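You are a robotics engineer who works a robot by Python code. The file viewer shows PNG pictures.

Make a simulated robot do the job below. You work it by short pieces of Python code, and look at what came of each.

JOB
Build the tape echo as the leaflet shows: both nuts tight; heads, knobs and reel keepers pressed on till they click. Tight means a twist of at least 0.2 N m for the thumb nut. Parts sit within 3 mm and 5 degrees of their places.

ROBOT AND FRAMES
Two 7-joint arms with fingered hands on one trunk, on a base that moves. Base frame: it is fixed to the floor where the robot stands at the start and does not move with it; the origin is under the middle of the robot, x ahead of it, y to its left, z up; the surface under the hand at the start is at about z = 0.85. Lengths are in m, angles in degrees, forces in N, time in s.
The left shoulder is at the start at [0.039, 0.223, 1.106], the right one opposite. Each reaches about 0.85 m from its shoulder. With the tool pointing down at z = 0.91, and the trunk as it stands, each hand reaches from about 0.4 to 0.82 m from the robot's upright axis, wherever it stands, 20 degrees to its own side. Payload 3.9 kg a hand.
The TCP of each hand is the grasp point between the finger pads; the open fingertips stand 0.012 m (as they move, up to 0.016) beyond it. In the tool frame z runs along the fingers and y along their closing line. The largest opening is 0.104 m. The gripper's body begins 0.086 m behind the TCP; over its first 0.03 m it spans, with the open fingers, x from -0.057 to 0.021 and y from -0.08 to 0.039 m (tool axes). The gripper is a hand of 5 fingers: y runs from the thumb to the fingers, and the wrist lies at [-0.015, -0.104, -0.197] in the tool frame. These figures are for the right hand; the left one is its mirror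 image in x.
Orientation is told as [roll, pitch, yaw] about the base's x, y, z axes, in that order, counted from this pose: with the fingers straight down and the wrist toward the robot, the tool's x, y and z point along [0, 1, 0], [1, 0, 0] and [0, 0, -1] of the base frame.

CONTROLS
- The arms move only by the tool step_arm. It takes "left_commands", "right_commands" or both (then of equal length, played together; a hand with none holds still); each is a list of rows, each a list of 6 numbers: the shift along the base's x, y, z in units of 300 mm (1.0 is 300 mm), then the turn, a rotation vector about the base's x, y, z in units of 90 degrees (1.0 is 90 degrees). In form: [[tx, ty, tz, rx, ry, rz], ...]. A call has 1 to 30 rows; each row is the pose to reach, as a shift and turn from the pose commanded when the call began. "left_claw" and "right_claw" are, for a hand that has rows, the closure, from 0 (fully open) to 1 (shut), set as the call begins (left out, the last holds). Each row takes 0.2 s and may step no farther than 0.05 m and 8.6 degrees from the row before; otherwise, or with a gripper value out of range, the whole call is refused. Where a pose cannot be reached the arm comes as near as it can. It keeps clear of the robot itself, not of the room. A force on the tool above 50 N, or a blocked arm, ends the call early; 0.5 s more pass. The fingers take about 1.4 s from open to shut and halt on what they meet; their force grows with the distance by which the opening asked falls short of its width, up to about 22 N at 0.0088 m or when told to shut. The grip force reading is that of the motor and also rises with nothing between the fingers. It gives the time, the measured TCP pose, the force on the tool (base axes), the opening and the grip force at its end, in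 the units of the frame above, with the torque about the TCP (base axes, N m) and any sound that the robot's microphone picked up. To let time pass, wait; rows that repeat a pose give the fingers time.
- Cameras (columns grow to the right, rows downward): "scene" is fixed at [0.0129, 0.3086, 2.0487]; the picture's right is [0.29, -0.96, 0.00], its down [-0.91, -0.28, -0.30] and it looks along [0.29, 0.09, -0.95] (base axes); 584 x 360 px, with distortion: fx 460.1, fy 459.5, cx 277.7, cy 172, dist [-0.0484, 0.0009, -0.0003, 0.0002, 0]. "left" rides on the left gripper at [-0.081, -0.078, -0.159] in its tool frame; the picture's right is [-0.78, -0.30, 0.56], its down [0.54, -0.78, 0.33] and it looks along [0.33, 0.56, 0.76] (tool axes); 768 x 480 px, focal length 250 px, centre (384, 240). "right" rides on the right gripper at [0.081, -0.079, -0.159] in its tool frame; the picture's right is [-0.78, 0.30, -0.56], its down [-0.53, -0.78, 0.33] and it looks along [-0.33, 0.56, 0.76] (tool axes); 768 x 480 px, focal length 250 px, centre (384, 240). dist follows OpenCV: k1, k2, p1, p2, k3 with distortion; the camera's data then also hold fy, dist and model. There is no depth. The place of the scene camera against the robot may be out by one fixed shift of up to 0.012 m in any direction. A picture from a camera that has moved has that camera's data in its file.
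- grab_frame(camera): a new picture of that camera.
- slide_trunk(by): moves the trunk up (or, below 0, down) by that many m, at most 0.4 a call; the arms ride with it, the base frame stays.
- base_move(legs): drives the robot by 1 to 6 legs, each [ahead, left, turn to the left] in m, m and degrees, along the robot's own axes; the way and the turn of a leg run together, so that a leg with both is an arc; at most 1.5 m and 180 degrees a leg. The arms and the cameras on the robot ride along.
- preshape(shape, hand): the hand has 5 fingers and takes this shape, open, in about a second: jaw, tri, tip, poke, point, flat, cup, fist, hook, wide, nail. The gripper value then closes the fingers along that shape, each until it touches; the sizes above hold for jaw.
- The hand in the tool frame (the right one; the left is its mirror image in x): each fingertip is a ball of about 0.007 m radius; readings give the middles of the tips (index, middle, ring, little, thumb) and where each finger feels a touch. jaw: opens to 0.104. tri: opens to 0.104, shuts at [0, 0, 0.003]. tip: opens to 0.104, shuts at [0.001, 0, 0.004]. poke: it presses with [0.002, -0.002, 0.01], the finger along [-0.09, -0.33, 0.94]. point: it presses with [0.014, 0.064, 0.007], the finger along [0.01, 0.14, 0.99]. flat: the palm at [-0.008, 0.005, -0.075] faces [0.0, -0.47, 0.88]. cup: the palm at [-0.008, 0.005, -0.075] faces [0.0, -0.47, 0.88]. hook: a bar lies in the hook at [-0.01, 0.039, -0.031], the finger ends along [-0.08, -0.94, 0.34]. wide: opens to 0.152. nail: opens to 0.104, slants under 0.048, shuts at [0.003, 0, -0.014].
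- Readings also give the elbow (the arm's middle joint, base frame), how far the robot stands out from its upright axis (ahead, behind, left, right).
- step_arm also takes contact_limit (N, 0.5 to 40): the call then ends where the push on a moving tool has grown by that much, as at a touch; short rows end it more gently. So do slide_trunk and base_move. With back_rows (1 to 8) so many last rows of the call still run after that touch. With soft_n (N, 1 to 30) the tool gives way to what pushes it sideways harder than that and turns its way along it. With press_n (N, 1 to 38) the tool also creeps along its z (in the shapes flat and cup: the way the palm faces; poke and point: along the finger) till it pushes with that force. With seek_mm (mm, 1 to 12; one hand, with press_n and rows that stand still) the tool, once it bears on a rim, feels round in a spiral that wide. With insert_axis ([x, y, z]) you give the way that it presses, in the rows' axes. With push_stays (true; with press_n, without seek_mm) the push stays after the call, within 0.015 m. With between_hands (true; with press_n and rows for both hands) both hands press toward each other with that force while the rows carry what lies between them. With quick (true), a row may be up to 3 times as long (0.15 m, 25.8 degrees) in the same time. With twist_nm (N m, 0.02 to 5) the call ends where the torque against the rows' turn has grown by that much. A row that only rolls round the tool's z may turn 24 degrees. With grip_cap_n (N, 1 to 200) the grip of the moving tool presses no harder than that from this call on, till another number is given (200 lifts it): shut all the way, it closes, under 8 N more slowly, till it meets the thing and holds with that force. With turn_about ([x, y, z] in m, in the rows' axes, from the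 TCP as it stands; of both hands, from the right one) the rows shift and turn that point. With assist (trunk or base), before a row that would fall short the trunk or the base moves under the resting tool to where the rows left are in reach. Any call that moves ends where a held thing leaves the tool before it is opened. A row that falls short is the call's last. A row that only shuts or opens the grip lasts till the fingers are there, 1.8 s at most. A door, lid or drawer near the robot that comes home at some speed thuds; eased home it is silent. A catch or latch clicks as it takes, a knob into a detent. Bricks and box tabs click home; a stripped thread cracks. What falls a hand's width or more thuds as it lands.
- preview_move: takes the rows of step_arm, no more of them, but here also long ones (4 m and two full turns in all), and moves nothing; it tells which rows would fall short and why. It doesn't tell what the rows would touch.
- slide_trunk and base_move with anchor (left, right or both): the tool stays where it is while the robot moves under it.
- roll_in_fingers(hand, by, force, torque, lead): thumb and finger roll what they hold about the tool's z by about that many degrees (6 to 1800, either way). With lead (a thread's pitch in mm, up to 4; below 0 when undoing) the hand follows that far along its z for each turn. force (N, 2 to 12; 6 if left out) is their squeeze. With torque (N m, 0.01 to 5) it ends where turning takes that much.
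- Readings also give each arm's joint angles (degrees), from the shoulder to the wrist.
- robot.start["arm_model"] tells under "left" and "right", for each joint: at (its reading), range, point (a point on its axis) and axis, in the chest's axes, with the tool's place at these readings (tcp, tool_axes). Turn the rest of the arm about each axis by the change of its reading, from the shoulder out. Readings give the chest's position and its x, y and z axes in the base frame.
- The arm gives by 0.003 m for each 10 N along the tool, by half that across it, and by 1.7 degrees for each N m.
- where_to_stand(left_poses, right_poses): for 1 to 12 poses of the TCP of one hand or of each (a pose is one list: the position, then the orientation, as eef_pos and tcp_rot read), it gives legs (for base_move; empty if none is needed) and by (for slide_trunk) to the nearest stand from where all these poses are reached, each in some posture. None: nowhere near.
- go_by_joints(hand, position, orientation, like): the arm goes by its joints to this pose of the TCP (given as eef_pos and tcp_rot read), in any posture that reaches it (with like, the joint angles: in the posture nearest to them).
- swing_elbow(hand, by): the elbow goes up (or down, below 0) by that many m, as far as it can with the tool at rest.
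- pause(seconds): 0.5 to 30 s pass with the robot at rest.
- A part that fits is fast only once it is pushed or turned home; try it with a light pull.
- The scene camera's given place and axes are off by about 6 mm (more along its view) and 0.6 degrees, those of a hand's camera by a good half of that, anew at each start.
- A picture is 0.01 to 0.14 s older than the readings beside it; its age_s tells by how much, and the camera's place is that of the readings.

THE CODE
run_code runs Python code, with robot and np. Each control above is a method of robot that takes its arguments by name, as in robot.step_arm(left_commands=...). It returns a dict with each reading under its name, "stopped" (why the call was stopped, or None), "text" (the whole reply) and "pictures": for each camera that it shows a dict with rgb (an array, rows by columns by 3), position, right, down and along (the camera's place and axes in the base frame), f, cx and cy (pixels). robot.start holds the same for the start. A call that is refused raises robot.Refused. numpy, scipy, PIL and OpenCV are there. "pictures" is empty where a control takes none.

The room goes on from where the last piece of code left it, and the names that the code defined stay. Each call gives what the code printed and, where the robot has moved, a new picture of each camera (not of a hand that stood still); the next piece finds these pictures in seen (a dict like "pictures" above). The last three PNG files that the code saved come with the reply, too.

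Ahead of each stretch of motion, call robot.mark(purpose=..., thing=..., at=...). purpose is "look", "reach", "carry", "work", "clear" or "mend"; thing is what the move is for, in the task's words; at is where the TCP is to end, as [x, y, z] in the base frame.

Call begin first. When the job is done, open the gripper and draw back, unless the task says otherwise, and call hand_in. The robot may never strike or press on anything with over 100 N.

Request:
begin()

```text
The code runs in /workdir/runs/start0.
clock: 0.0
left_eef_pos: [0.3269, 0.3422, 1.1544]
left_tcp_rot: [-0.1, 0.0, 0.0]
left_ft_force: [0.6, -0.2, 0.2]
left_wrist_torque: [0.04, -0.03, 0.0]
left_grip_width: 0.1035
left_gripper_force: 0.2
left_shape: jaw
left_fingertips: [[-0.0056, 0.058, 0.0035], [0.0116, 0.0585, 0.0041], [0.0277, 0.0601, -0.0002], [0.043, 0.0562, -0.0187], [-0.0006, -0.0592, 0.0017]]
left_joint angles: [28.5, 109.5, 21.6, 123.5, 109.3, -84.9, 38.7]
left_elbow: [0.0099, 0.5285, 1.2196]
right_eef_pos: [0.4327, 0.0556, 1.1217]
right_tcp_rot: [0.0, 0.2, 0.0]
right_ft_force: [-0.2, -0.6, 0.1]
right_wrist_torque: [0.01, 0.01, -0.03]
right_grip_width: 0.1038
right_gripper_force: 0.1
right_shape: jaw
right_fingertips: [[0.0062, 0.0579, 0.0034], [-0.0113, 0.0591, 0.0043], [-0.028, 0.0592, -0.0001], [-0.0435, 0.0566, -0.0192], [0.0004, -0.059, 0.0017]]
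right_joint angles: [126.7, 10.1, -83.7, 97.8, -95.2, 95.9, -93.0]
right_elbow: [0.3153, -0.2618, 1.2763]
trunk travel left (down, up): [-0.225, 0.166]
robot x, y, heading: [0.0049, 0.0009, 0.3]
stands out: [0.509, 0.405, 0.609, 0.313]
chest position: [-0.0002, 0.0019, 1.1092]
chest axes: [[0.9949, -0.0002, -0.1004], [0.0, 1.0, -0.0019], [0.1004, 0.0019, 0.9949]]
at 0 s; pictures: scene, right, left
```

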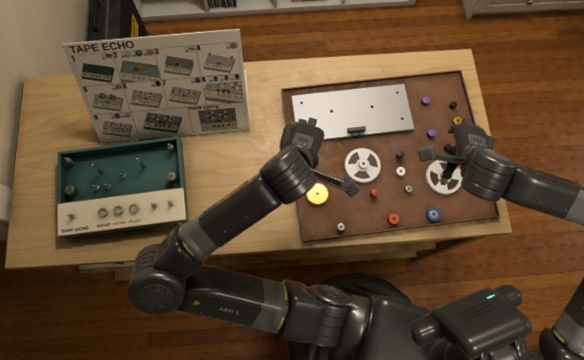

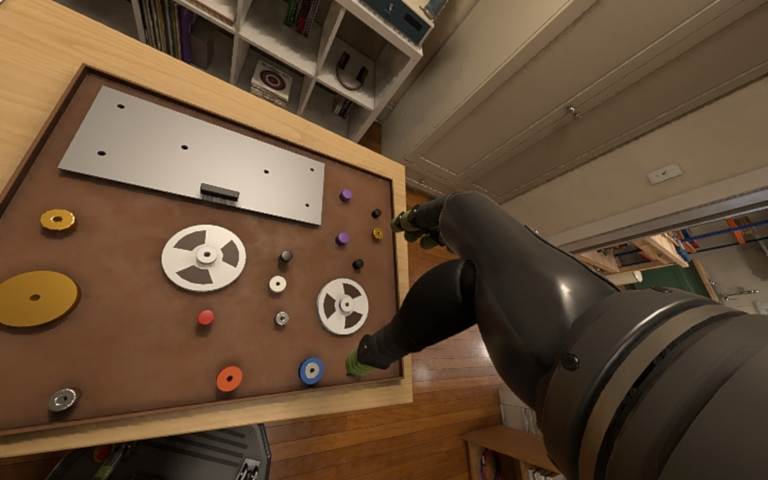

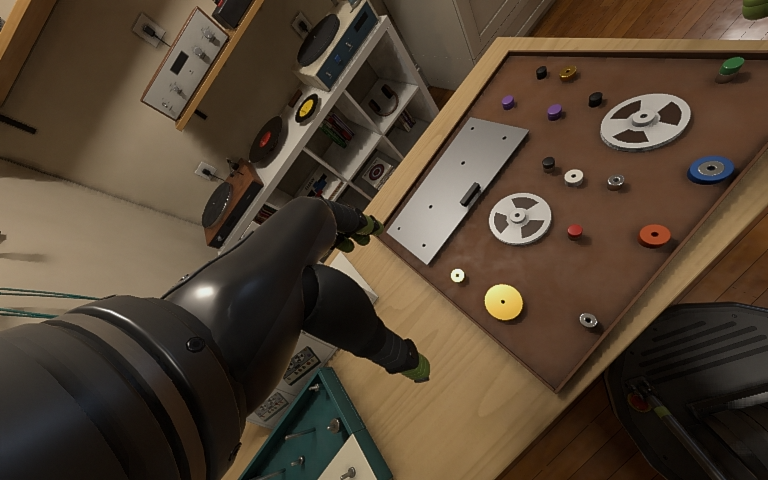

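```python
import cv2, json
from PIL import Image
S=robot.start
print(S.keys())
for k,p in S['pictures'].items():
    print(k,{a:(b if a!='rgb' else b.shape) for a,b in p.items()})
def crop(img,x0,y0,x1,y1,s,name):
    im=Image.fromarray(np.asarray(img).astype(np.uint8)).crop((x0,y0,x1,y1))
    im=im.resize((int((x1-x0)*s),int((y1-y0)*s)),Image.LANCZOS); im.save(name)
sc=S['pictures']['scene']['rgb']
crop(sc,55,20,260,150,6,'a.png')
crop(sc,45,125,205,245,7,'b.png')
crop(sc,270,60,520,250,5,'c.png')
print(S['arm_model'])
```

```text
dict_keys(['stopped', 'text', 'clock', 'left_eef_pos', 'left_tcp_rot', 'left_ft_force', 'left_wrist_torque', 'left_grip_width', 'left_gripper_force', 'left_shape', 'left_fingertips', 'left_joint angles', 'left_elbow', 'right_eef_pos', 'right_tcp_rot', 'right_ft_force', 'right_wrist_torque', 'right_grip_width', 'right_gripper_force', 'right_shape', 'right_fingertips', 'right_joint angles', 'right_elbow', 'trunk travel left (down, up)', 'robot x, y, heading', 'stands out', 'chest position', 'chest axes', 'pictures', 'arm_model'])
scene {'position': array([0.0129, 0.3086, 2.0487]), 'right': array([ 0.2904, -0.9569,  0.    ]), 'down': array([-0.9116, -0.2766, -0.304 ]), 'along': array([ 0.2909,  0.0883, -0.9527]), 'f': 460.1, 'cx': 277.7, 'cy': 172.0, 'fy': 459.5, 'dist': array([-0.0484,  0.0009, -0.0003,  0.0002,  0.    ]), 'model': 'radial', 'age_s': 0.084, 'rgb': (360, 584, 3)}
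right {'position': array([0.3551, 0.1367, 1.2807]), 'right': array([ 0.2969, -0.7752,  0.5576]), 'down': array([-0.7769, -0.5357, -0.3309]), 'along': array([ 0.5552, -0.335 , -0.7613]), 'f': 250.1, 'cx': 384.0, 'cy': 240.0, 'age_s': 0.043, 'rgb': (480, 768, 3)}
left {'position': array([0.2474, 0.2611, 1.3124]), 'right': array([-0.2964, -0.7758, -0.5571]), 'down': array([-0.7762,  0.5355, -0.3327]), 'along': array([ 0.5564,  0.3338, -0.7609]), 'f': 250.1, 'cx': 384.0, 'cy': 240.0, 'age_s': 0.022, 'rgb': (480, 768, 3)}
{'left': {'at': [28.5, 109.52, 21.59, 123.52, 109.27, -84.9, 38.69], 'range': [[-66.0, 170.0], [-23.0, 147.0], [-147.0, 147.0], [2.0, 144.0], [-164.0, 164.0], [-115.0, 115.0], [-172.0, 172.0]], 'point': [[0.0395, 0.1514, 0.0009], [0.0395, 0.2209, 0.001], [0.0238, 0.3135, 0.03], [0.0002, 0.527, 0.1127], [0.0659, 0.481, 0.1705], [0.1957, 0.3528, 0.2653], [0.233, 0.3529, 0.2249]], 'axis': [[0.0002, -1.0, -0.0019], [0.8786, -0.0007, 0.4775], [0.1597, -0.942, -0.2953], [0.7417, 0.3119, -0.5938], [-0.6313, 0.6237, -0.461], [-0.4587, -0.7795, -0.4266], [-0.679, -0.0022, 0.7342]], 'slides': [False, False, False, False, False, False, False], 'tcp': [0.3194, 0.3383, 0.0795], 'tool_axes': [[-0.0003, 1.0, 0.0028], [0.9949, 0.0, 0.1004], [0.1004, 0.0028, -0.9949]]}, 'right': {'at': [126.69, 10.14, -83.71, 97.76, -95.19, 95.89, -92.97], 'range': [[-66.0, 170.0], [-23.0, 147.0], [-147.0, 147.0], [2.0, 144.0], [-164.0, 164.0], [-115.0, 115.0], [-172.0, 172.0]], 'point': [[0.0396, -0.1557, 0.0003], [0.0396, -0.2252, 0.0002], [0.1172, -0.2426, 0.058], [0.2996, -0.2636, 0.1967], [0.3123, -0.1684, 0.2198], [0.3056, 0.0358, 0.2431], [0.343, 0.0359, 0.2027]], 'axis': [[0.0002, -1.0, -0.0019], [0.5978, 0.0016, -0.8017], [0.7892, -0.1771, 0.5881], [-0.6096, -0.1095, 0.7851], [-0.0325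, 0.993, 0.1132], [-0.7337, 0.0532, -0.6774], [0.6785, 0.0026, -0.7346]], 'slides': [False, False, False, False, False, False, False], 'tcp': [0.4292, 0.0514, 0.0573], 'tool_axes': [[-0.0007, 1.0, 0.0028], [0.995, 0.0004, 0.0998], [0.0998, 0.0029, -0.995]]}}
at 0 s; pictures: a.png, b.png, c.png
```

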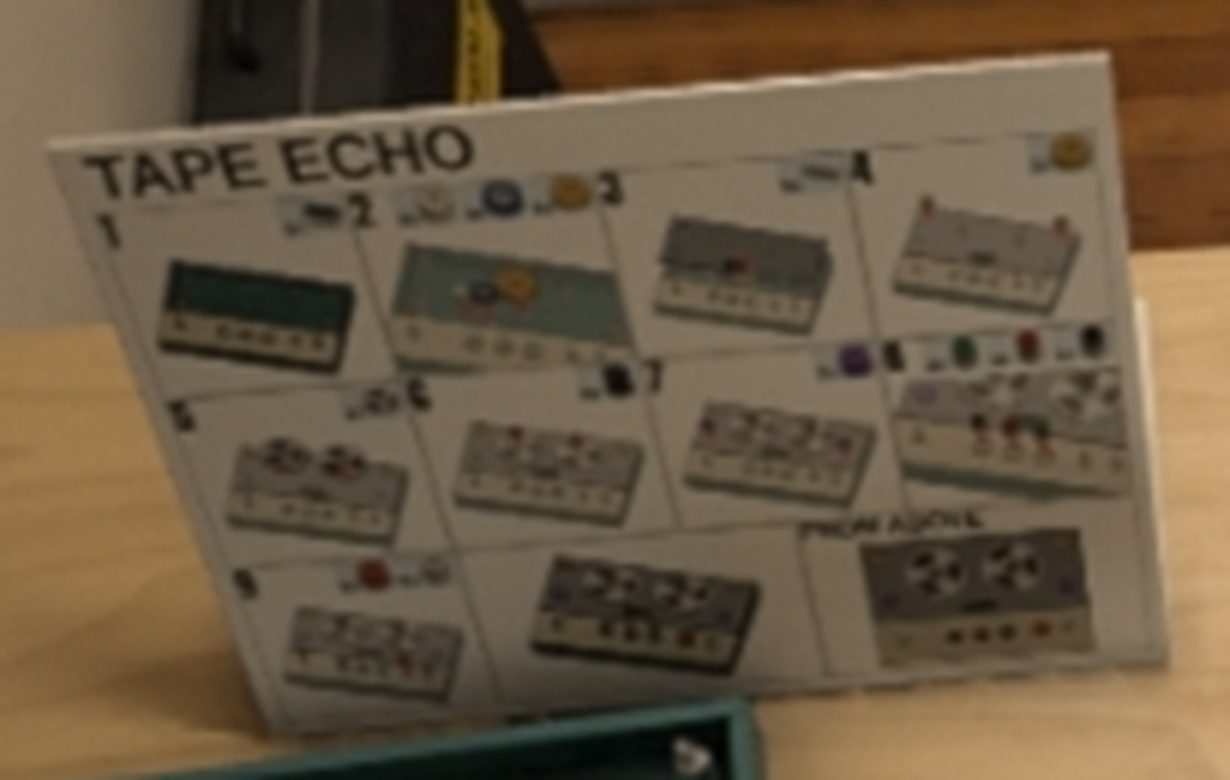

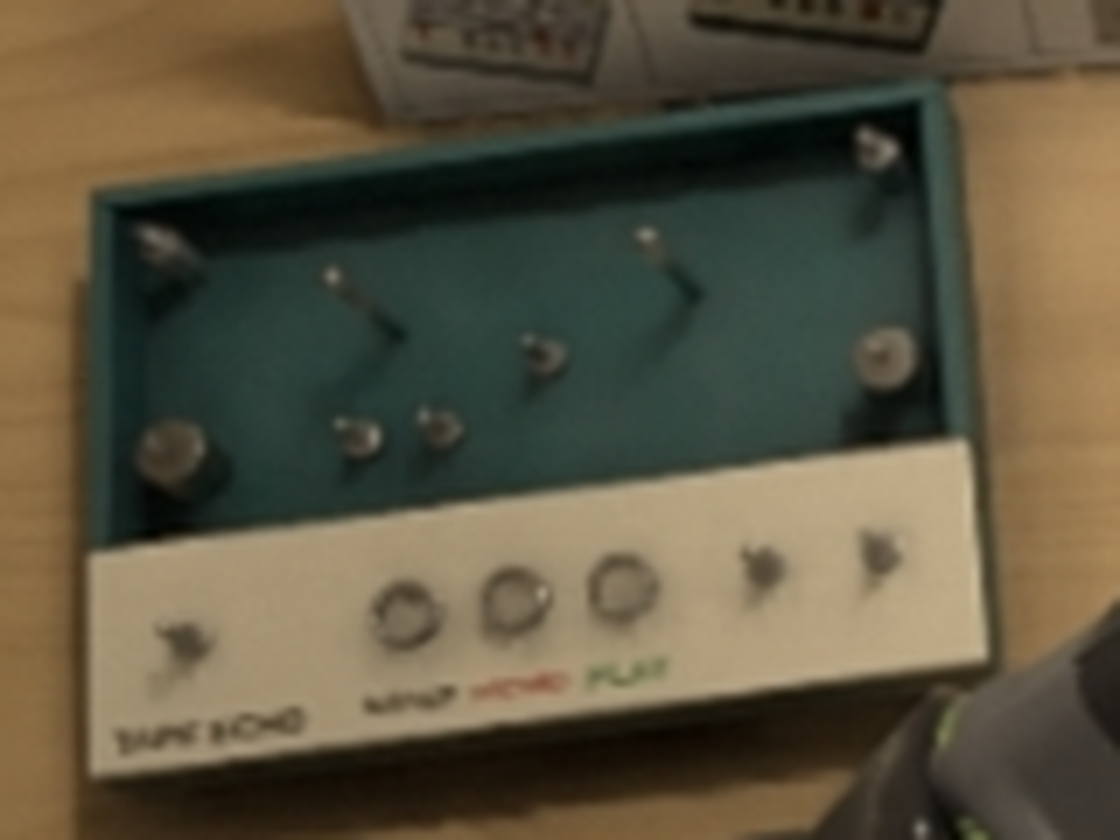

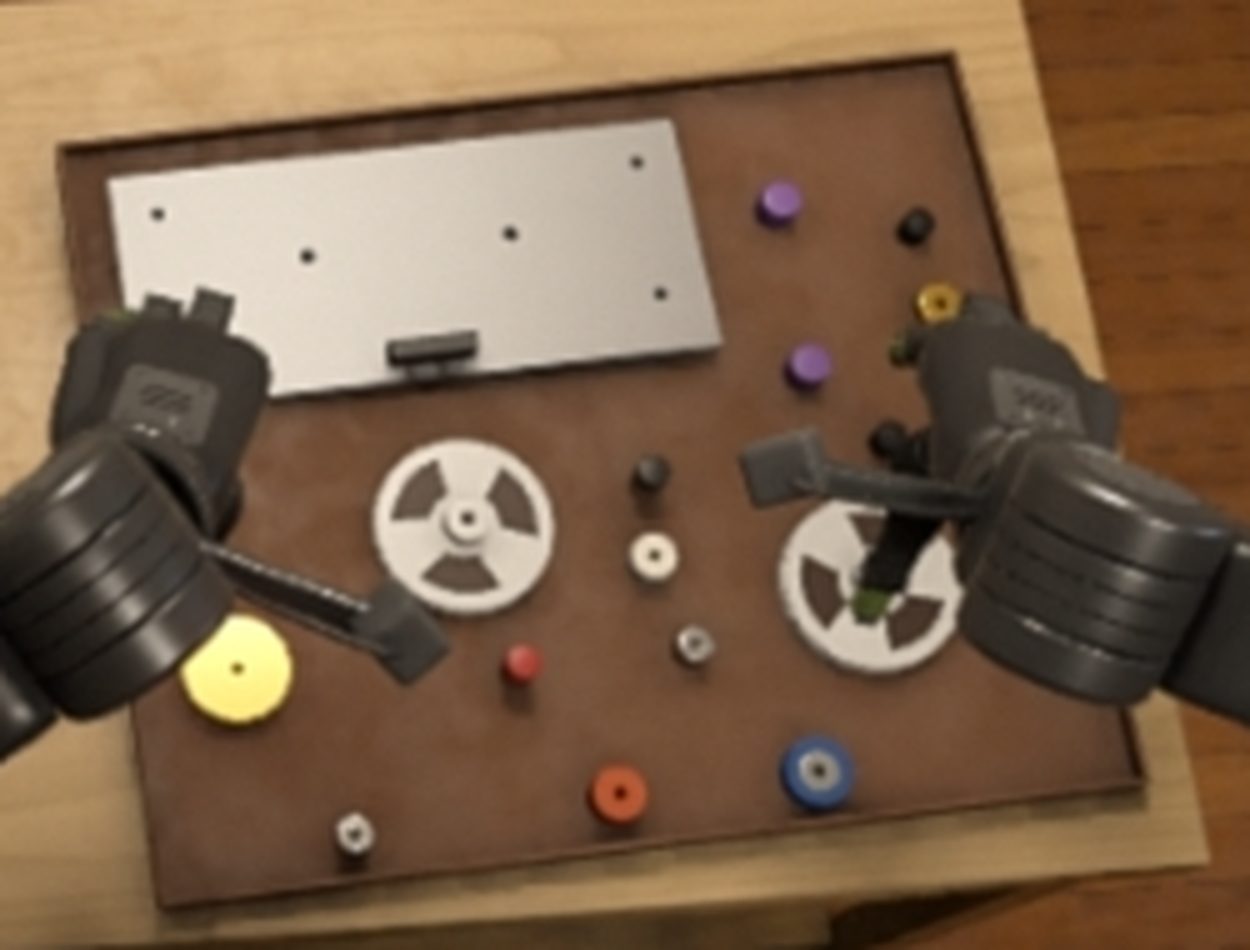

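```python
np.set_printoptions(precision=4,suppress=True,linewidth=160)
from scipy.spatial.transform import Rotation as Rot
def ray(p,u,v):
    if 'dist' in p:
        K=np.array([[p['f'],0,p['cx']],[0,p['fy'],p['cy']],[0,0,1.]])
        x,y=cv2.undistortPoints(np.array([[[u,v]]],float),K,np.array(p['dist'],float))[0,0]
    else:
        x,y=(u-p['cx'])/p['f'],(v-p['cy'])/p['f']
    d=x*np.array(p['right'])+y*np.array(p['down'])+np.array(p['along'])
    return np.array(p['position']),d/np.linalg.norm(d)
def atz(p,u,v,z):
    o,d=ray(p,u,v); return o+d*(z-o[2])/d[2]
def proj(p,X):
    X=np.atleast_2d(np.array(X,float))-np.array(p['position'])
    x=X@np.array(p['right']);y=X@np.array(p['down']);z=X@np.array(p['along'])
    x=x/z;y=y/z
    if 'dist' in p:
        k1,k2,p1,p2,k3=p['dist'];r2=x*x+y*y;c=1+k1*r2+k2*r2*r2+k3*r2**3
        x,y=x*c+2*p1*x*y+p2*(r2+2*x*x),y*c+p1*(r2+2*y*y)+2*p2*x*y
    return np.squeeze(np.c_[p['f']*x+p['cx'],p.get('fy',p['f'])*y+p['cy']])
def tri(obs):
    A=np.zeros((3,3));b=np.zeros(3);R=[]
    for p,u,v in obs:
        o,d=ray(p,u,v);M=np.eye(3)-np.outer(d,d);A+=M;b+=M@o;R.append((o,M))
    X=np.linalg.solve(A,b)
    return X,np.array([np.linalg.norm(M@(X-o)) for o,M in R])
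P0=S['pictures'];ps,pr,pl=P0['scene'],P0['right'],P0['left']
pts={'plate hole FR':((397.3,92.3),(312,169.5),None),'plate midL':((331.4,111.2),(185,147.5),(431,206.5)),'yellow':((317.5,193.6),(35,297),(503,301.5)),'orange':((394,218.6),(230,378),(655,235)),'blue':((433.6,214),(311.5,371),(712,168)),'white':((400.8,171),(278,284),(574,176))}
for k,(a,b,c) in pts.items():
    obs=[(ps,*a),(pr,*b)]+([(pl,*c)] if c else [])
    print(k,*tri(obs))
    if c: print('   hands only',*tri(obs[1:]))
for k,(u,v) in {'table FL':(6,268),'table FR':(511,232),'table BL':(22,78),'table BR':(471,49),'tray FL':(302,242),'tray FR':(498,217),'tray BR':(461,71),'tray BL':(282,89),'leaf BL':(100,142),'leaf BR':(249,131)}.items(): print(k,atz(ps,u,v,0.85))
for k,(u,v) in {'ch FL':(58,236),'ch FR':(186,220),'ch BR':(180,137),'ch BL':(58,152)}.items(): print(k,atz(ps,u,v,0.89))
```

```text
plate hole FR [0.7139 0.1573 0.8489] [0.0002 0.0002]
plate midL [0.5981 0.3278 0.8438] [0.0035 0.0026 0.0045]
   hands only [0.5979 0.3294 0.8413] [0.0032 0.0032]
yellow [0.3445 0.2998 0.8599] [0.0041 0.0013 0.0053]
   hands only [0.3436 0.303  0.8469] [0.0023 0.0023]
orange [0.336  0.0881 0.8618] [0.0046 0.0014 0.0054]
   hands only [0.3349 0.0838 0.8444] [0.0015 0.0015]
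blue [ 0.3785 -0.0106  0.8625] [0.0045 0.0018 0.0049]
   hands only [ 0.3793 -0.0198  0.8434] [0.0008 0.0008]
white [0.4766 0.0952 0.8456] [0.0048 0.0008 0.004 ]
   hands only [0.4754 0.094  0.8422] [0.0015 0.0015]
table FL [-0.0797  1.0225  0.85  ]
table FR [ 0.3985 -0.2227  0.85  ]
table BL [0.4392 1.2348 0.85  ]
table BR [ 0.9236 -0.0269  0.85  ]
tray FL [0.2135 0.3032 0.85  ]
tray FR [ 0.429  -0.1825  0.85  ]
tray BR [ 0.839 -0.01   0.85 ]
tray BL [0.6251 0.4814 0.85  ]
leaf BL [0.3185 0.9241 0.85  ]
leaf BR [0.4716 0.5323 0.85  ]
ch FL [0.0383 0.9045 0.89  ]
ch FR [0.1746 0.6035 0.89  ]
ch BR [0.3852 0.6989 0.89  ]
ch BL [0.2481 1.0028 0.89  ]
at 0 s; pictures: none, as the robot has not moved
```

```python
im=np.asarray(sc).astype(float); 
crop(np.clip(255*(im/255)**0.6,0,255),0,190,584,360,2.6,'a.png')
crop(pr['rgb'],0,60,420,480,3,'b.png')
crop(pl['rgb'],380,30,768,400,3.3,'c.png')
```

```text
at 0 s; pictures: a.png, b.png, c.png
```

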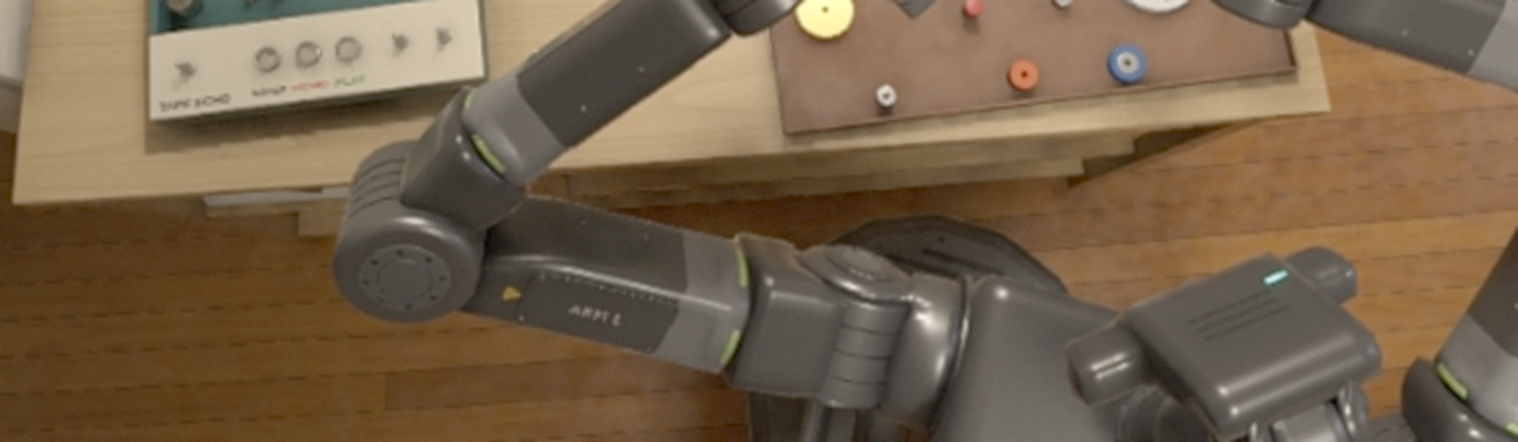

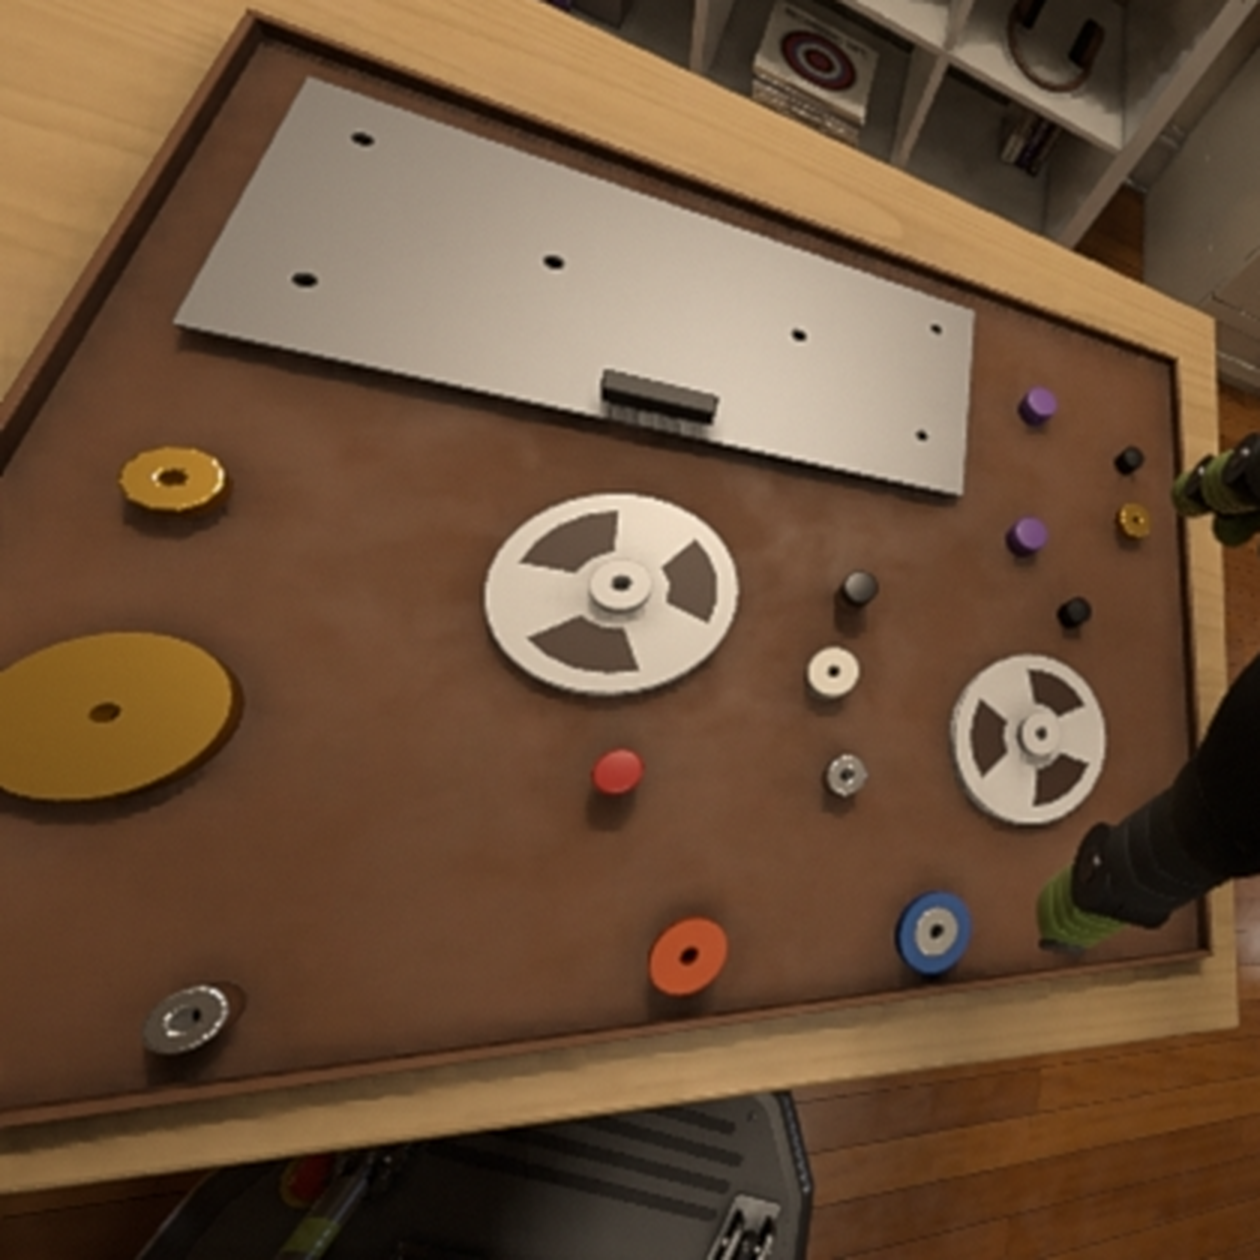

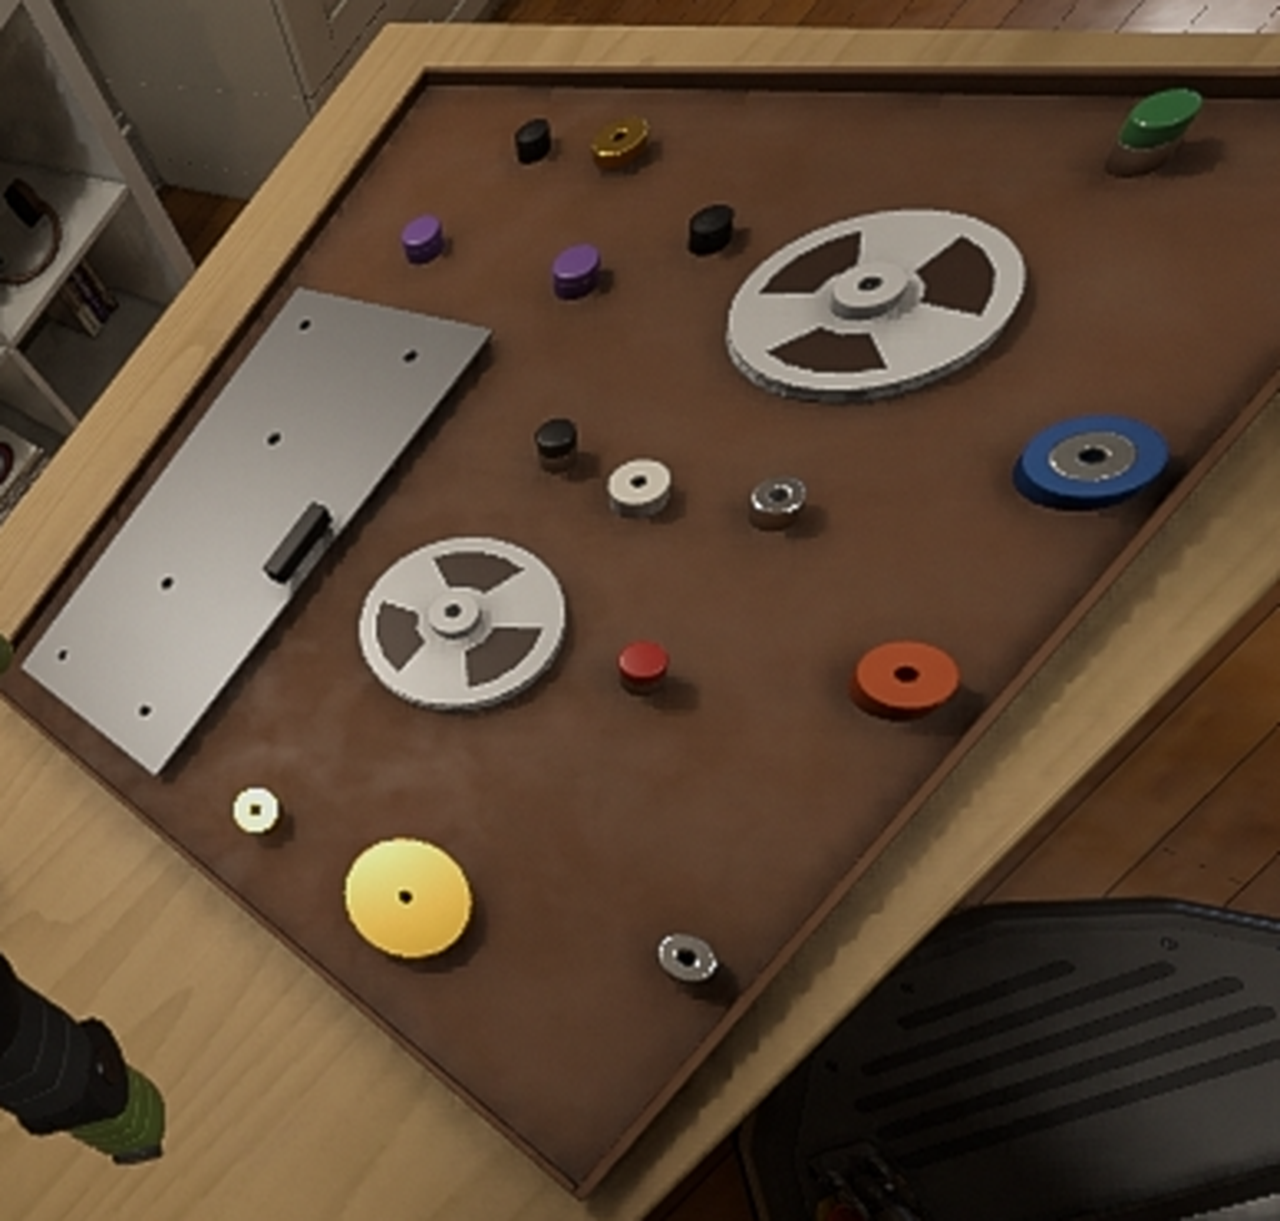

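```python
TH=np.radians(21.0)
U=np.array([np.cos(TH),np.sin(TH),0]);V=np.array([-np.sin(TH),np.cos(TH),0])
def uv(X): X=np.array(X);return np.array([X@U,X@V,X[2]])
def xy(u,v,z): return u*U+v*V+np.array([0,0,z])
for z in (0,0.1,0.2,0.3):
    print(z,'base',[uv(atz(ps,*q,z))[:2] for q in [(325,277),(357,273),(385,281),(410,303),(290,325)]])
    print(z,'under',[uv(atz(ps,*q,z))[:2] for q in [(412,262),(412,257),(220,265),(116,280),(79,273)]])
for z in (0.1,0.2,0.3):
    print(z,[atz(pr,*q,z)[:2] for q in [(258,424),(270,455),(170,437),(70,455)]])
    print(z,[atz(pl,*q,z)[:2] for q in [(672,305),(730,302),(606,370)]])
parts0={'white':(400.8,171),'blue':(433.6,214),'yellow':(317.5,193.6),'orange':(394,218.6),'guide1':(341,226.6),'guide2':(408.8,189),'red':(374.4,192.6),'black':(400.2,154.2),'reel1':(363.4,163.6),'knob1':(426,100.4),'knob2':(432,133),'keep1':(453,105),'nut2':(457.8,120.4),'keep2':(447.6,148),'handle':(356.6,129)}
for k,q in parts0.items(): print(k,uv(atz(ps,*q,0.855)))
print('green',uv(atz(pl,733,64,0.87)),'nut1',uv(atz(pl,457.5,275,0.85)),'reel2',uv(atz(pl,643.6,116,0.86)))
for k,(u,v) in {'ch FL':(58,236),'ch FR':(186,220),'ch BR':(180,137),'ch BL':(58,152)}.items(): print(k,uv(atz(ps,u,v,0.88)))
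for k,(u,v) in {'table FL':(6,268),'table FR':(511,232),'table BL':(22,78),'table BR':(471,49),'leaf BL':(100,142),'leaf BR':(249,131)}.items(): print(k,uv(atz(ps,u,v,0.838)))
for z in (1.0,1.05,1.1,1.15): print(z,uv(atz(ps,63,44,z)),uv(atz(ps,240,28.5,z)))
```

```text
0 base [array([0.2789, 0.0651]), array([ 0.2856, -0.0767]), array([ 0.242 , -0.1948]), array([ 0.1409, -0.2902]), array([0.0898, 0.2336])]
0 under [array([ 0.3146, -0.3259]), array([ 0.3364, -0.3293]), array([0.3637, 0.5209]), array([0.3291, 0.9796]), array([0.37  , 1.1457])]
0.1 base [array([0.2713, 0.0758]), array([ 0.2776, -0.0591]), array([ 0.2362, -0.1715]), array([ 0.14  , -0.2622]), array([0.0914, 0.236 ])]
0.1 under [array([ 0.3052, -0.2962]), array([ 0.326 , -0.2994]), array([0.3519, 0.5093]), array([0.319 , 0.9456]), array([0.3579, 1.1036])]
0.2 base [array([0.2637, 0.0864]), array([ 0.2697, -0.0415]), array([ 0.2303, -0.1481]), array([ 0.1391, -0.2342]), array([0.093 , 0.2385])]
0.2 under [array([ 0.2958, -0.2664]), array([ 0.3155, -0.2695]), array([0.3402, 0.4977]), array([0.3089, 0.9116]), array([0.3458, 1.0615])]
0.3 base [array([0.256 , 0.0971]), array([ 0.2617, -0.0239]), array([ 0.2245, -0.1248]), array([ 0.1382, -0.2062]), array([0.0946, 0.2409])]
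0.3 under [array([ 0.2865, -0.2367]), array([ 0.3051, -0.2396]), array([0.3284, 0.4861]), array([0.2988, 0.8776]), array([0.3337, 1.0194])]
0.1 [array([ 0.2027, -0.1742]), array([ 0.1298, -0.2649]), array([0.1103, 0.0629]), array([0.0268, 0.2569])]
0.1 [array([ 0.2583, -0.0812]), array([ 0.2128, -0.1946]), array([0.1539, 0.1962])]
0.2 [array([ 0.2156, -0.1479]), array([ 0.1489, -0.2309]), array([0.131 , 0.0692]), array([0.0546, 0.2467])]
0.2 [array([ 0.2574, -0.053 ]), array([ 0.2156, -0.157 ]), array([0.1616, 0.2015])]
0.3 [array([ 0.2285, -0.1216]), array([ 0.168 , -0.1969]), array([0.1518, 0.0754]), array([0.0824, 0.2365])]
0.3 [array([ 0.2565, -0.0248]), array([ 0.2185, -0.1195]), array([0.1693, 0.2069])]
white [ 0.4812 -0.0798  0.855 ]
blue [ 0.3555 -0.1492  0.855 ]
yellow [0.4341 0.154  0.855 ]
orange [ 0.3511 -0.0416  0.855 ]
guide1 [0.3402 0.1011 0.855 ]
guide2 [ 0.4289 -0.0937  0.855 ]
red [0.4258 0.0008 0.855 ]
black [ 0.5298 -0.0856  0.855 ]
reel1 [0.5098 0.0199 0.855 ]
knob1 [ 0.6883 -0.186   0.855 ]
knob2 [ 0.5864 -0.1854  0.855 ]
keep1 [ 0.6685 -0.2619  0.855 ]
nut2 [ 0.6197 -0.2665  0.855 ]
keep2 [ 0.5386 -0.2213  0.855 ]
handle [0.6134 0.0257 0.855 ]
green [ 0.4059 -0.2851  0.87  ] nut1 [0.5157 0.1739 0.85  ] reel2 [ 0.4507 -0.1975  0.86  ]
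ch FL [0.3619 0.8354 0.88  ]
ch FR [0.3815 0.5027 0.88  ]
ch BR [0.6143 0.5165 0.88  ]
ch BL [0.595  0.8521 0.88  ]
table FL [0.2938 0.9901 0.838 ]
table FR [ 0.2939 -0.357   0.838 ]
table BL [0.8599 1.0025 0.838 ]
table BR [ 0.8599 -0.3625  0.838 ]
leaf BL [0.6336 0.7532 0.838 ]
leaf BR [0.6361 0.3284 0.838 ]
1.0 [0.8555 0.8052 1.    ] [0.8655 0.331  1.    ]
1.05 [0.8206 0.7804 1.05  ] [0.8301 0.3287 1.05  ]
1.1 [0.7857 0.7555 1.1   ] [0.7947 0.3265 1.1   ]
1.15 [0.7507 0.7306 1.15  ] [0.7593 0.3242 1.15  ]
at 0 s; pictures: none, as the robot has not moved
```

```python
from scipy.optimize import least_squares
AM=S['arm_model']
R0=np.array([[0,1,0],[1,0,0],[0,0,-1.]]).T  # columns: tool x,y,z
def Rtool(rpy): return Rot.from_euler('xyz',rpy,degrees=True).as_matrix()@R0
def rodr(a,t):
    K=np.array([[0,-a[2],a[1]],[a[2],0,-a[0]],[-a[1],a[0],0]]);return np.eye(3)+np.sin(t)*K+(1-np.cos(t))*K@K
def fk(h,q):
    m=AM[h];R=np.eye(3);t=np.zeros(3);el=None
    for i in range(7):
        a=np.array(m['axis'][i]);a=a/np.linalg.norm(a);p=np.array(m['point'][i])
        if i==3: el=R@p+t
        Ri=rodr(a,np.radians(q[i]-m['at'][i]));t=t+R@(p-Ri@p);R=R@Ri
    return R@np.array(m['tcp'])+t,R@np.array(m['tool_axes']).T,el
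CH0=np.array(S['chest axes']).T;CP0=np.array(S['chest position'])
def chest(bu,bv,th,dz=0):
    Rz=Rot.from_euler('z',21+th,degrees=True).as_matrix()
    return xy(bu,bv,0)+Rz@CP0+[0,0,dz],Rz@CH0
def ik(h,ch,P,rpy,q0=None):
    cp,cR=ch;Pc=cR.T@(P-cp);Rc=cR.T@Rtool(rpy);rg=np.array(AM[h]['range']);mid=rg.mean(1);hw=(rg[:,1]-rg[:,0])/2
    def f(q):
        p,R,el=fk(h,q)
        return np.r_[(p-Pc)*1000,Rot.from_matrix(R@Rc.T).as_rotvec()*300,((q-mid)/hw)**3*0.7,max(0,0.98-(cp+cR@el)[2])*30]
    r=least_squares(f,np.array(AM[h]['at']) if q0 is None else q0,bounds=(rg[:,0],rg[:,1]),max_nfev=60)
    q=r.x;return q,np.linalg.norm(r.fun[:6]),np.min(np.minimum(q-rg[:,0],rg[:,1]-q)),uv(cp+cR@fk(h,q)[2])
print(CP0+CH0@fk('right',S['right_joint angles'])[0],S['right_eef_pos'])
tg={'keep1':(0.6685,-0.262,0.85),'nut2':(0.62,-0.266,0.85),'knob1':(.688,-.186,.85),'green':(.406,-.285,.86),'blue':(.355,-.149,.85),'yellow':(.434,.154,.85),'guide1':(.34,.101,.85),'studL':(.575,.815,.9),'studR':(.59,.54,.9),'guideL':(.40,.80,.9),'guideR':(.41,.54,.9),'gear':(.49,.72,.87)}
import time
for (bu,bv,th) in [(0,0.39,40),(0,0.44,25)]:
    ch=chest(bu,bv,th);sh=uv(ch[0]+ch[1]@np.array([0.0396,-0.2252,0]));print('stand',bu,bv,th,sh)
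    for k,t in tg.items():
        a=np.degrees(np.arctan2(t[1]-sh[1],t[0]-sh[0]));out=[]
        for da in (-30,0,30):
            q,e,m,el=ik('right',ch,xy(*t),[0,0,21+a+da]);out.append(f'{a+da:4.0f}:e{e:4.1f} m{m:3.0f} q4 {q[3]:3.0f} q6 {q[5]:3.0f}')
        print(k,round(np.hypot(t[0]-sh[0],t[1]-sh[1]),3),out)
    for t in [(.613,.026,.87),(.48,.675,.92)]:
        q,e,m,el=ik('right',ch,xy(*t),[0,0,23]);print('plate',q.round(),e,m,el)
```

```text
[0.4322 0.0535 1.1229] [0.4327, 0.0556, 1.1217]
stand 0 0.39 40 [0.1736 0.2441 1.1057]
keep1 0.708 [' -76:e 0.0 m 32 q4  34 q6  51', ' -46:e 0.0 m 17 q4  39 q6  38', ' -16:e60.2 m  0 q4  57 q6  37']
nut2 0.678 [' -79:e 0.0 m 40 q4  52 q6  42', ' -49:e 0.0 m 18 q4  55 q6  64', ' -19:e44.5 m  0 q4  63 q6  38']
knob1 0.671 [' -70:e 0.0 m 46 q4  55 q6  58', ' -40:e 0.0 m 33 q4  58 q6  32', ' -10:e40.9 m  0 q4  64 q6  38']
green 0.578 [' -96:e 0.0 m 10 q4  87 q6  54', ' -66:e 0.0 m 15 q4  89 q6   2', ' -36:e 0.0 m 16 q4  82 q6 -24']
blue 0.433 [' -95:e 0.0 m  7 q4 122 q6  34', ' -65:e 0.0 m  0 q4 124 q6  26', ' -35:e32.3 m  0 q4 114 q6   7']
yellow 0.276 [' -49:e36.8 m  0 q4 144 q6 115', ' -19:e45.9 m  0 q4 144 q6  90', '  11:e18.7 m  0 q4 144 q6  29']
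guide1 0.22 [' -71:e80.2 m  0 q4 144 q6 115', ' -41:e91.7 m  0 q4 144 q6  34', ' -11:e67.5 m  0 q4 144 q6  24']
studL 0.698 ['  25:e 0.0 m 25 q4  43 q6  66', '  55:e 0.0 m 21 q4  47 q6  53', '  85:e55.8 m  0 q4  61 q6  43']
studR 0.511 ['   5:e 0.0 m 32 q4 105 q6  83', '  35:e 0.0 m 37 q4 107 q6  68', '  65:e 0.0 m 10 q4 101 q6  53']
guideL 0.6 ['  38:e 0.0 m 28 q4  81 q6  73', '  68:e 0.0 m 36 q4  84 q6  56', '  98:e 9.9 m  0 q4  79 q6  47']
guideR 0.379 ['  21:e 0.0 m 10 q4 134 q6  88', '  51:e 0.0 m  8 q4 136 q6  76', '  81:e 0.0 m 14 q4 130 q6  57']
gear 0.571 ['  26:e 0.0 m 41 q4  89 q6  74', '  56:e 0.0 m 45 q4  91 q6  57', '  86:e 0.0 m  1 q4  84 q6  48']
plate [  87.  125.  -94.  106. -105.   44. -153.] 0.007880843936912917 19.167254531090663 [ 0.2255 -0.079   1.1298]
plate [ 115.   18. -113.   94. -107.   87.  -65.] 0.0007231371931586283 28.28175781302224 [0.4582 0.3769 1.2009]
stand 0 0.44 25 [0.1299 0.2542 1.1057]
keep1 0.746 [' -74:e17.5 m  5 q4   7 q6  52', ' -44:e12.0 m  0 q4  13 q6  46', ' -14:e81.5 m  0 q4  51 q6  35']
nut2 0.715 [' -77:e 0.0 m 26 q4  28 q6  59', ' -47:e 0.0 m 15 q4  35 q6  45', ' -17:e63.8 m  0 q4  56 q6  36']
knob1 0.711 [' -68:e 0.0 m 30 q4  32 q6  60', ' -38:e 0.0 m 17 q4  38 q6  47', '  -8:e61.7 m  0 q4  57 q6  37']
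green 0.606 [' -93:e 0.0 m 28 q4  79 q6  52', ' -63:e 0.0 m 18 q4  81 q6  75', ' -33:e11.2 m  0 q4  77 q6  41']
blue 0.462 [' -91:e 0.0 m 16 q4 116 q6  69', ' -61:e 0.0 m 10 q4 117 q6  34', ' -31:e 0.0 m  6 q4 111 q6  13']
yellow 0.32 [' -48:e 0.8 m  0 q4 144 q6  94', ' -18:e 8.7 m  0 q4 144 q6  76', '  12:e 0.0 m  4 q4 140 q6  44']
guide1 0.26 [' -66:e49.1 m  0 q4 144 q6 115', ' -36:e58.7 m  0 q4 144 q6  89', '  -6:e30.4 m  0 q4 144 q6  22']
studL 0.716 ['  22:e 0.0 m  7 q4  30 q6  64', '  52:e 0.0 m 14 q4  36 q6  53', '  82:e65.4 m  0 q4  57 q6  42']
studR 0.542 ['   2:e 0.0 m 36 q4  98 q6  79', '  32:e 0.0 m 44 q4 100 q6  63', '  62:e 0.0 m  6 q4  93 q6  52']
guideL 0.609 ['  34:e 0.0 m 17 q4  79 q6  72', '  64:e 0.0 m 24 q4  81 q6  56', '  94:e13.6 m  0 q4  77 q6  46']
guideR 0.4 ['  16:e 0.0 m 14 q4 130 q6  84', '  46:e 0.0 m 13 q4 131 q6  73', '  76:e 0.0 m 18 q4 126 q6  54']
gear 0.589 ['  22:e 0.0 m 30 q4  84 q6  72', '  52:e 0.0 m 38 q4  87 q6  55', '  82:e 4.3 m  0 q4  80 q6  43']
plate [  69.  104.  -77.   95.  -99.   41. -158.] 0.008152130297039269 14.362547554247442 [ 0.2218 -0.0593  1.1364]
plate [ 113.    7. -109.   91. -109.   83.  -71.] 0.0008335758177729859 30.016575773219756 [0.424  0.3679 1.1968]
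at 0 s; pictures: none, as the robot has not moved
```

```python
crop(np.clip(255*(np.asarray(sc)/255.)**0.6,0,255),0,0,180,360,3,'a.png')
crop(np.clip(255*(np.asarray(pl['rgb'])/255.)**0.6,0,255),0,0,460,480,2.4,'b.png')
for q in [(0,238),(3,222),(70,20),(85,2)]: print(q,uv(atz(ps,*q,0)),uv(atz(ps,*q,0.1)))
for q in [(0,296),(100,297),(0,316),(30,130),(10,245),(140,100),(180,130)]:
    o,d=ray(pl,*q);print(q,uv(o),uv(d))
print(robot.where_to_stand(right_poses=[list(xy(*tg[k]))+[0,0,y] for k,y in [('blue',-50),('yellow',0),('studL',55),('gear',55),('green',-50)]]))
```

```text
(0, 238) [0.5502 1.5208 0.    ] [0.5293 1.4604 0.1   ]
(3, 222) [0.6241 1.5144 0.    ] [0.5996 1.4544 0.1   ]
(70, 20) [1.7011 1.2773 0.    ] [1.624  1.2288 0.1   ]
(85, 2) [1.8103 1.2042 0.    ] [1.7279 1.1592 0.1   ]
(0, 296) [0.3245 0.1551 1.3124] [0.743  0.6692 0.0108]
(100, 297) [0.3245 0.1551 1.3124] [ 0.75    0.6479 -0.1334]
(0, 316) [0.3245 0.1551 1.3124] [ 0.7155  0.6986 -0.0036]
(30, 130) [0.3245 0.1551 1.3124] [0.9276 0.3606 0.0973]
(10, 245) [0.3245 0.1551 1.3124] [0.8104 0.5848 0.0364]
(140, 100) [0.3245 0.1551 1.3124] [ 0.9824  0.1858 -0.0207]
(180, 130) [0.3245 0.1551 1.3124] [ 0.9725  0.2011 -0.1175]
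{'stopped': None, 'text': 'legs: [[-0.15, 0.375, 0.0], [0.0, 0.0, 60.0]]\nby: -0.2', 'legs': [[-0.15, 0.375, 0.0], [0.0, 0.0, 60.0]], 'by': -0.2, 'pictures': {}}
at 0 s; pictures: scene, a.png, b.png
```

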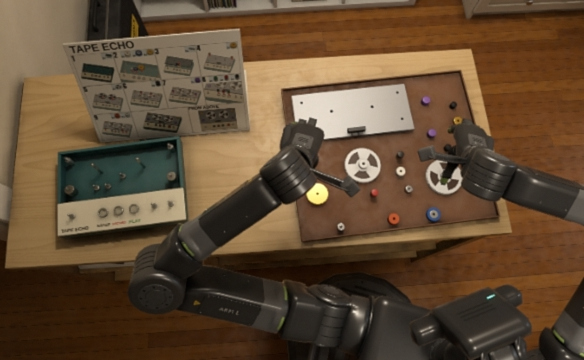

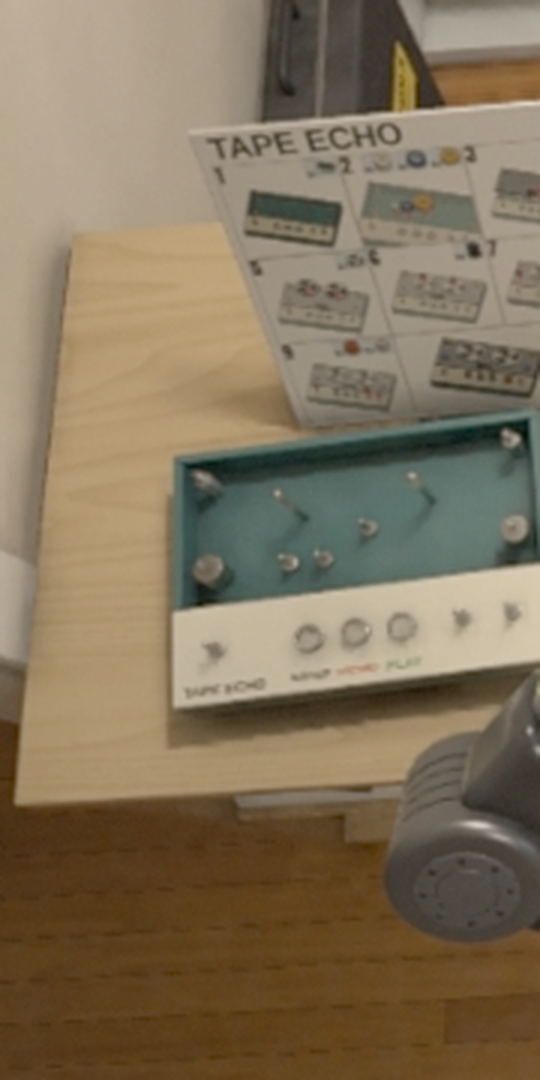

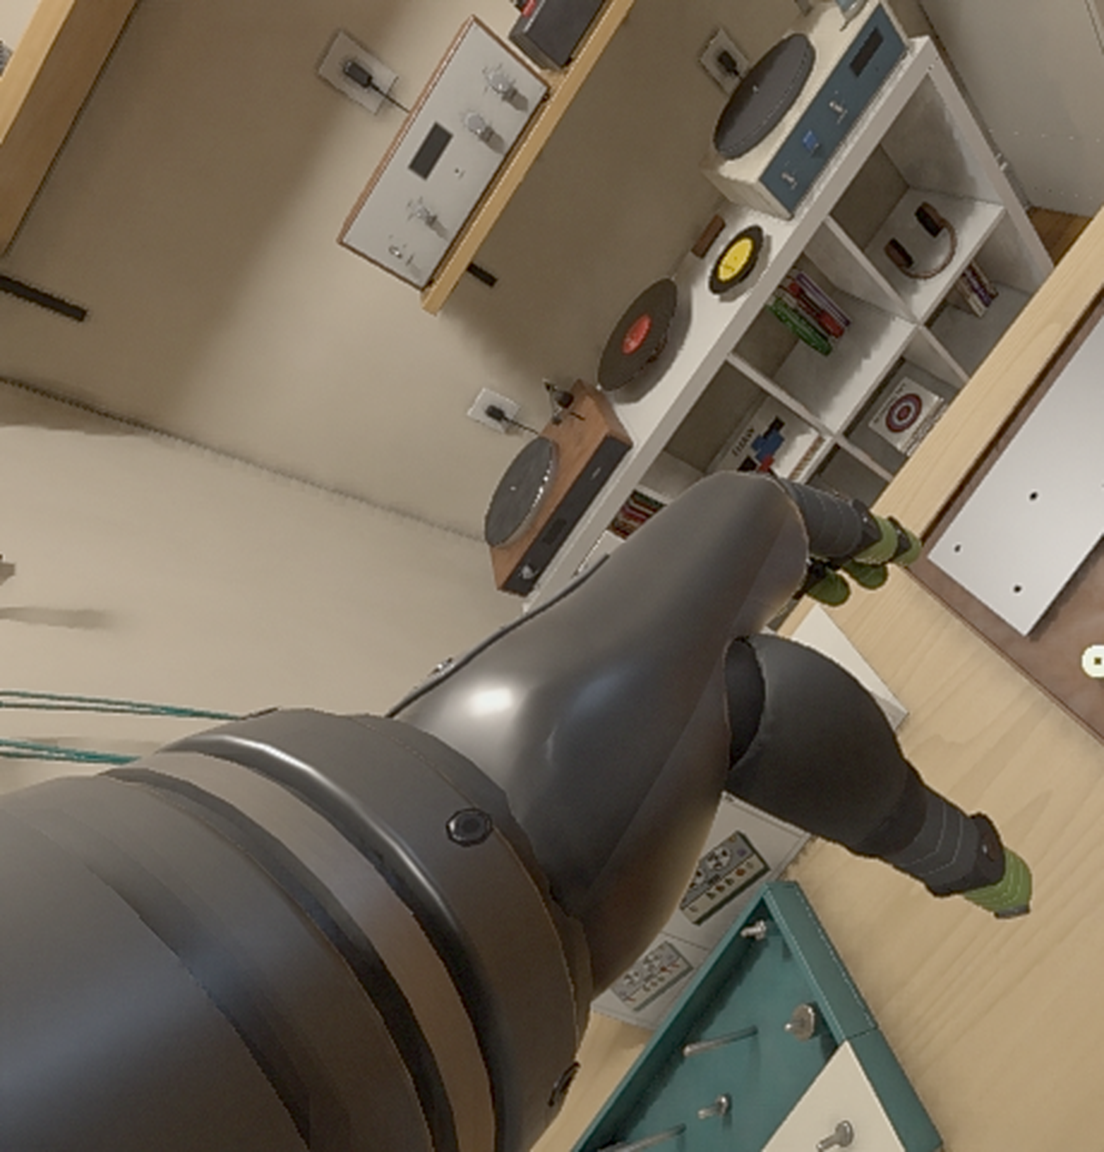

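```python
LOG=[]   # (tag, readings, pictures)
ST={k:v for k,v in S.items() if k not in('pictures','arm_model')}
LOG.append(('start',dict(ST),P0))
def upd(r,tag=None):
    for k,v in r.items():
        if k not in('pictures',): ST[k]=v
    if tag: LOG.append((tag,dict(ST),r.get('pictures',{})))
    return r
def show(h='right'):
    P=np.array(ST[h+'_eef_pos'])
    print(h,'t',ST['clock'],'uv',uv(P),'rot',ST[h+'_tcp_rot'],'F',ST[h+'_ft_force'],'T',ST[h+'_wrist_torque'],'w',ST[h+'_grip_width'],'gf',ST[h+'_gripper_force'],'stop',ST['stopped'])
robot.mark(purpose='reach',thing='stand between the tray of parts and the chassis',at=list(xy(0.39,0.68,1.12)))
r=upd(robot.base_move(legs=[[-0.177,0.446,0],[0,0,41]]),'standA')
print(r['text']);print(r['pictures'].keys())
```

```text
clock: 5.0
left_eef_pos: [-0.1628, 0.9209, 1.1542]
left_tcp_rot: [-0.1, 0.1, 41.6]
left_ft_force: [0.0, -0.9, 0.4]
left_wrist_torque: [0.0, -0.02, 0.0]
left_grip_width: 0.1035
left_gripper_force: 0.1
left_shape: jaw
left_fingertips: [[-0.0056, 0.058, 0.0035], [0.0116, 0.0585, 0.0041], [0.0277, 0.0601, -0.0002], [0.043, 0.0562, -0.0187], [-0.0006, -0.0592, 0.0017]]
left_joint angles: [28.5, 109.5, 21.6, 123.5, 109.3, -84.9, 38.7]
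left_elbow: [-0.5198, 0.8513, 1.2199]
right_eef_pos: [0.1088, 0.7777, 1.1239]
right_tcp_rot: [0.0, 0.1, 41.6]
right_ft_force: [-0.2, -0.2, -0.4]
right_wrist_torque: [0.03, 0.05, 0.02]
right_grip_width: 0.1038
right_gripper_force: 0.1
right_shape: jaw
right_fingertips: [[0.0062, 0.0579, 0.0034], [-0.0113, 0.0591, 0.0043], [-0.028, 0.0592, -0.0001], [-0.0435, 0.0566, -0.0192], [0.0004, -0.059, 0.0017]]
right_joint angles: [126.7, 10.1, -83.7, 97.8, -95.1, 96.0, -93.0]
right_elbow: [0.2316, 0.4637, 1.2747]
trunk travel left (down, up): [-0.225, 0.166]
robot x, y, heading: [-0.1788, 0.4517, 41.6]
stands out: [0.509, 0.405, 0.609, 0.313]
chest position: [-0.1806, 0.4507, 1.1104]
chest axes: [[0.7436, 0.661, -0.1005], [-0.6645, 0.7473, -0.0018], [0.0739, 0.0681, 0.9949]]
dict_keys([])
at 5 s; pictures: scene, right, left
```

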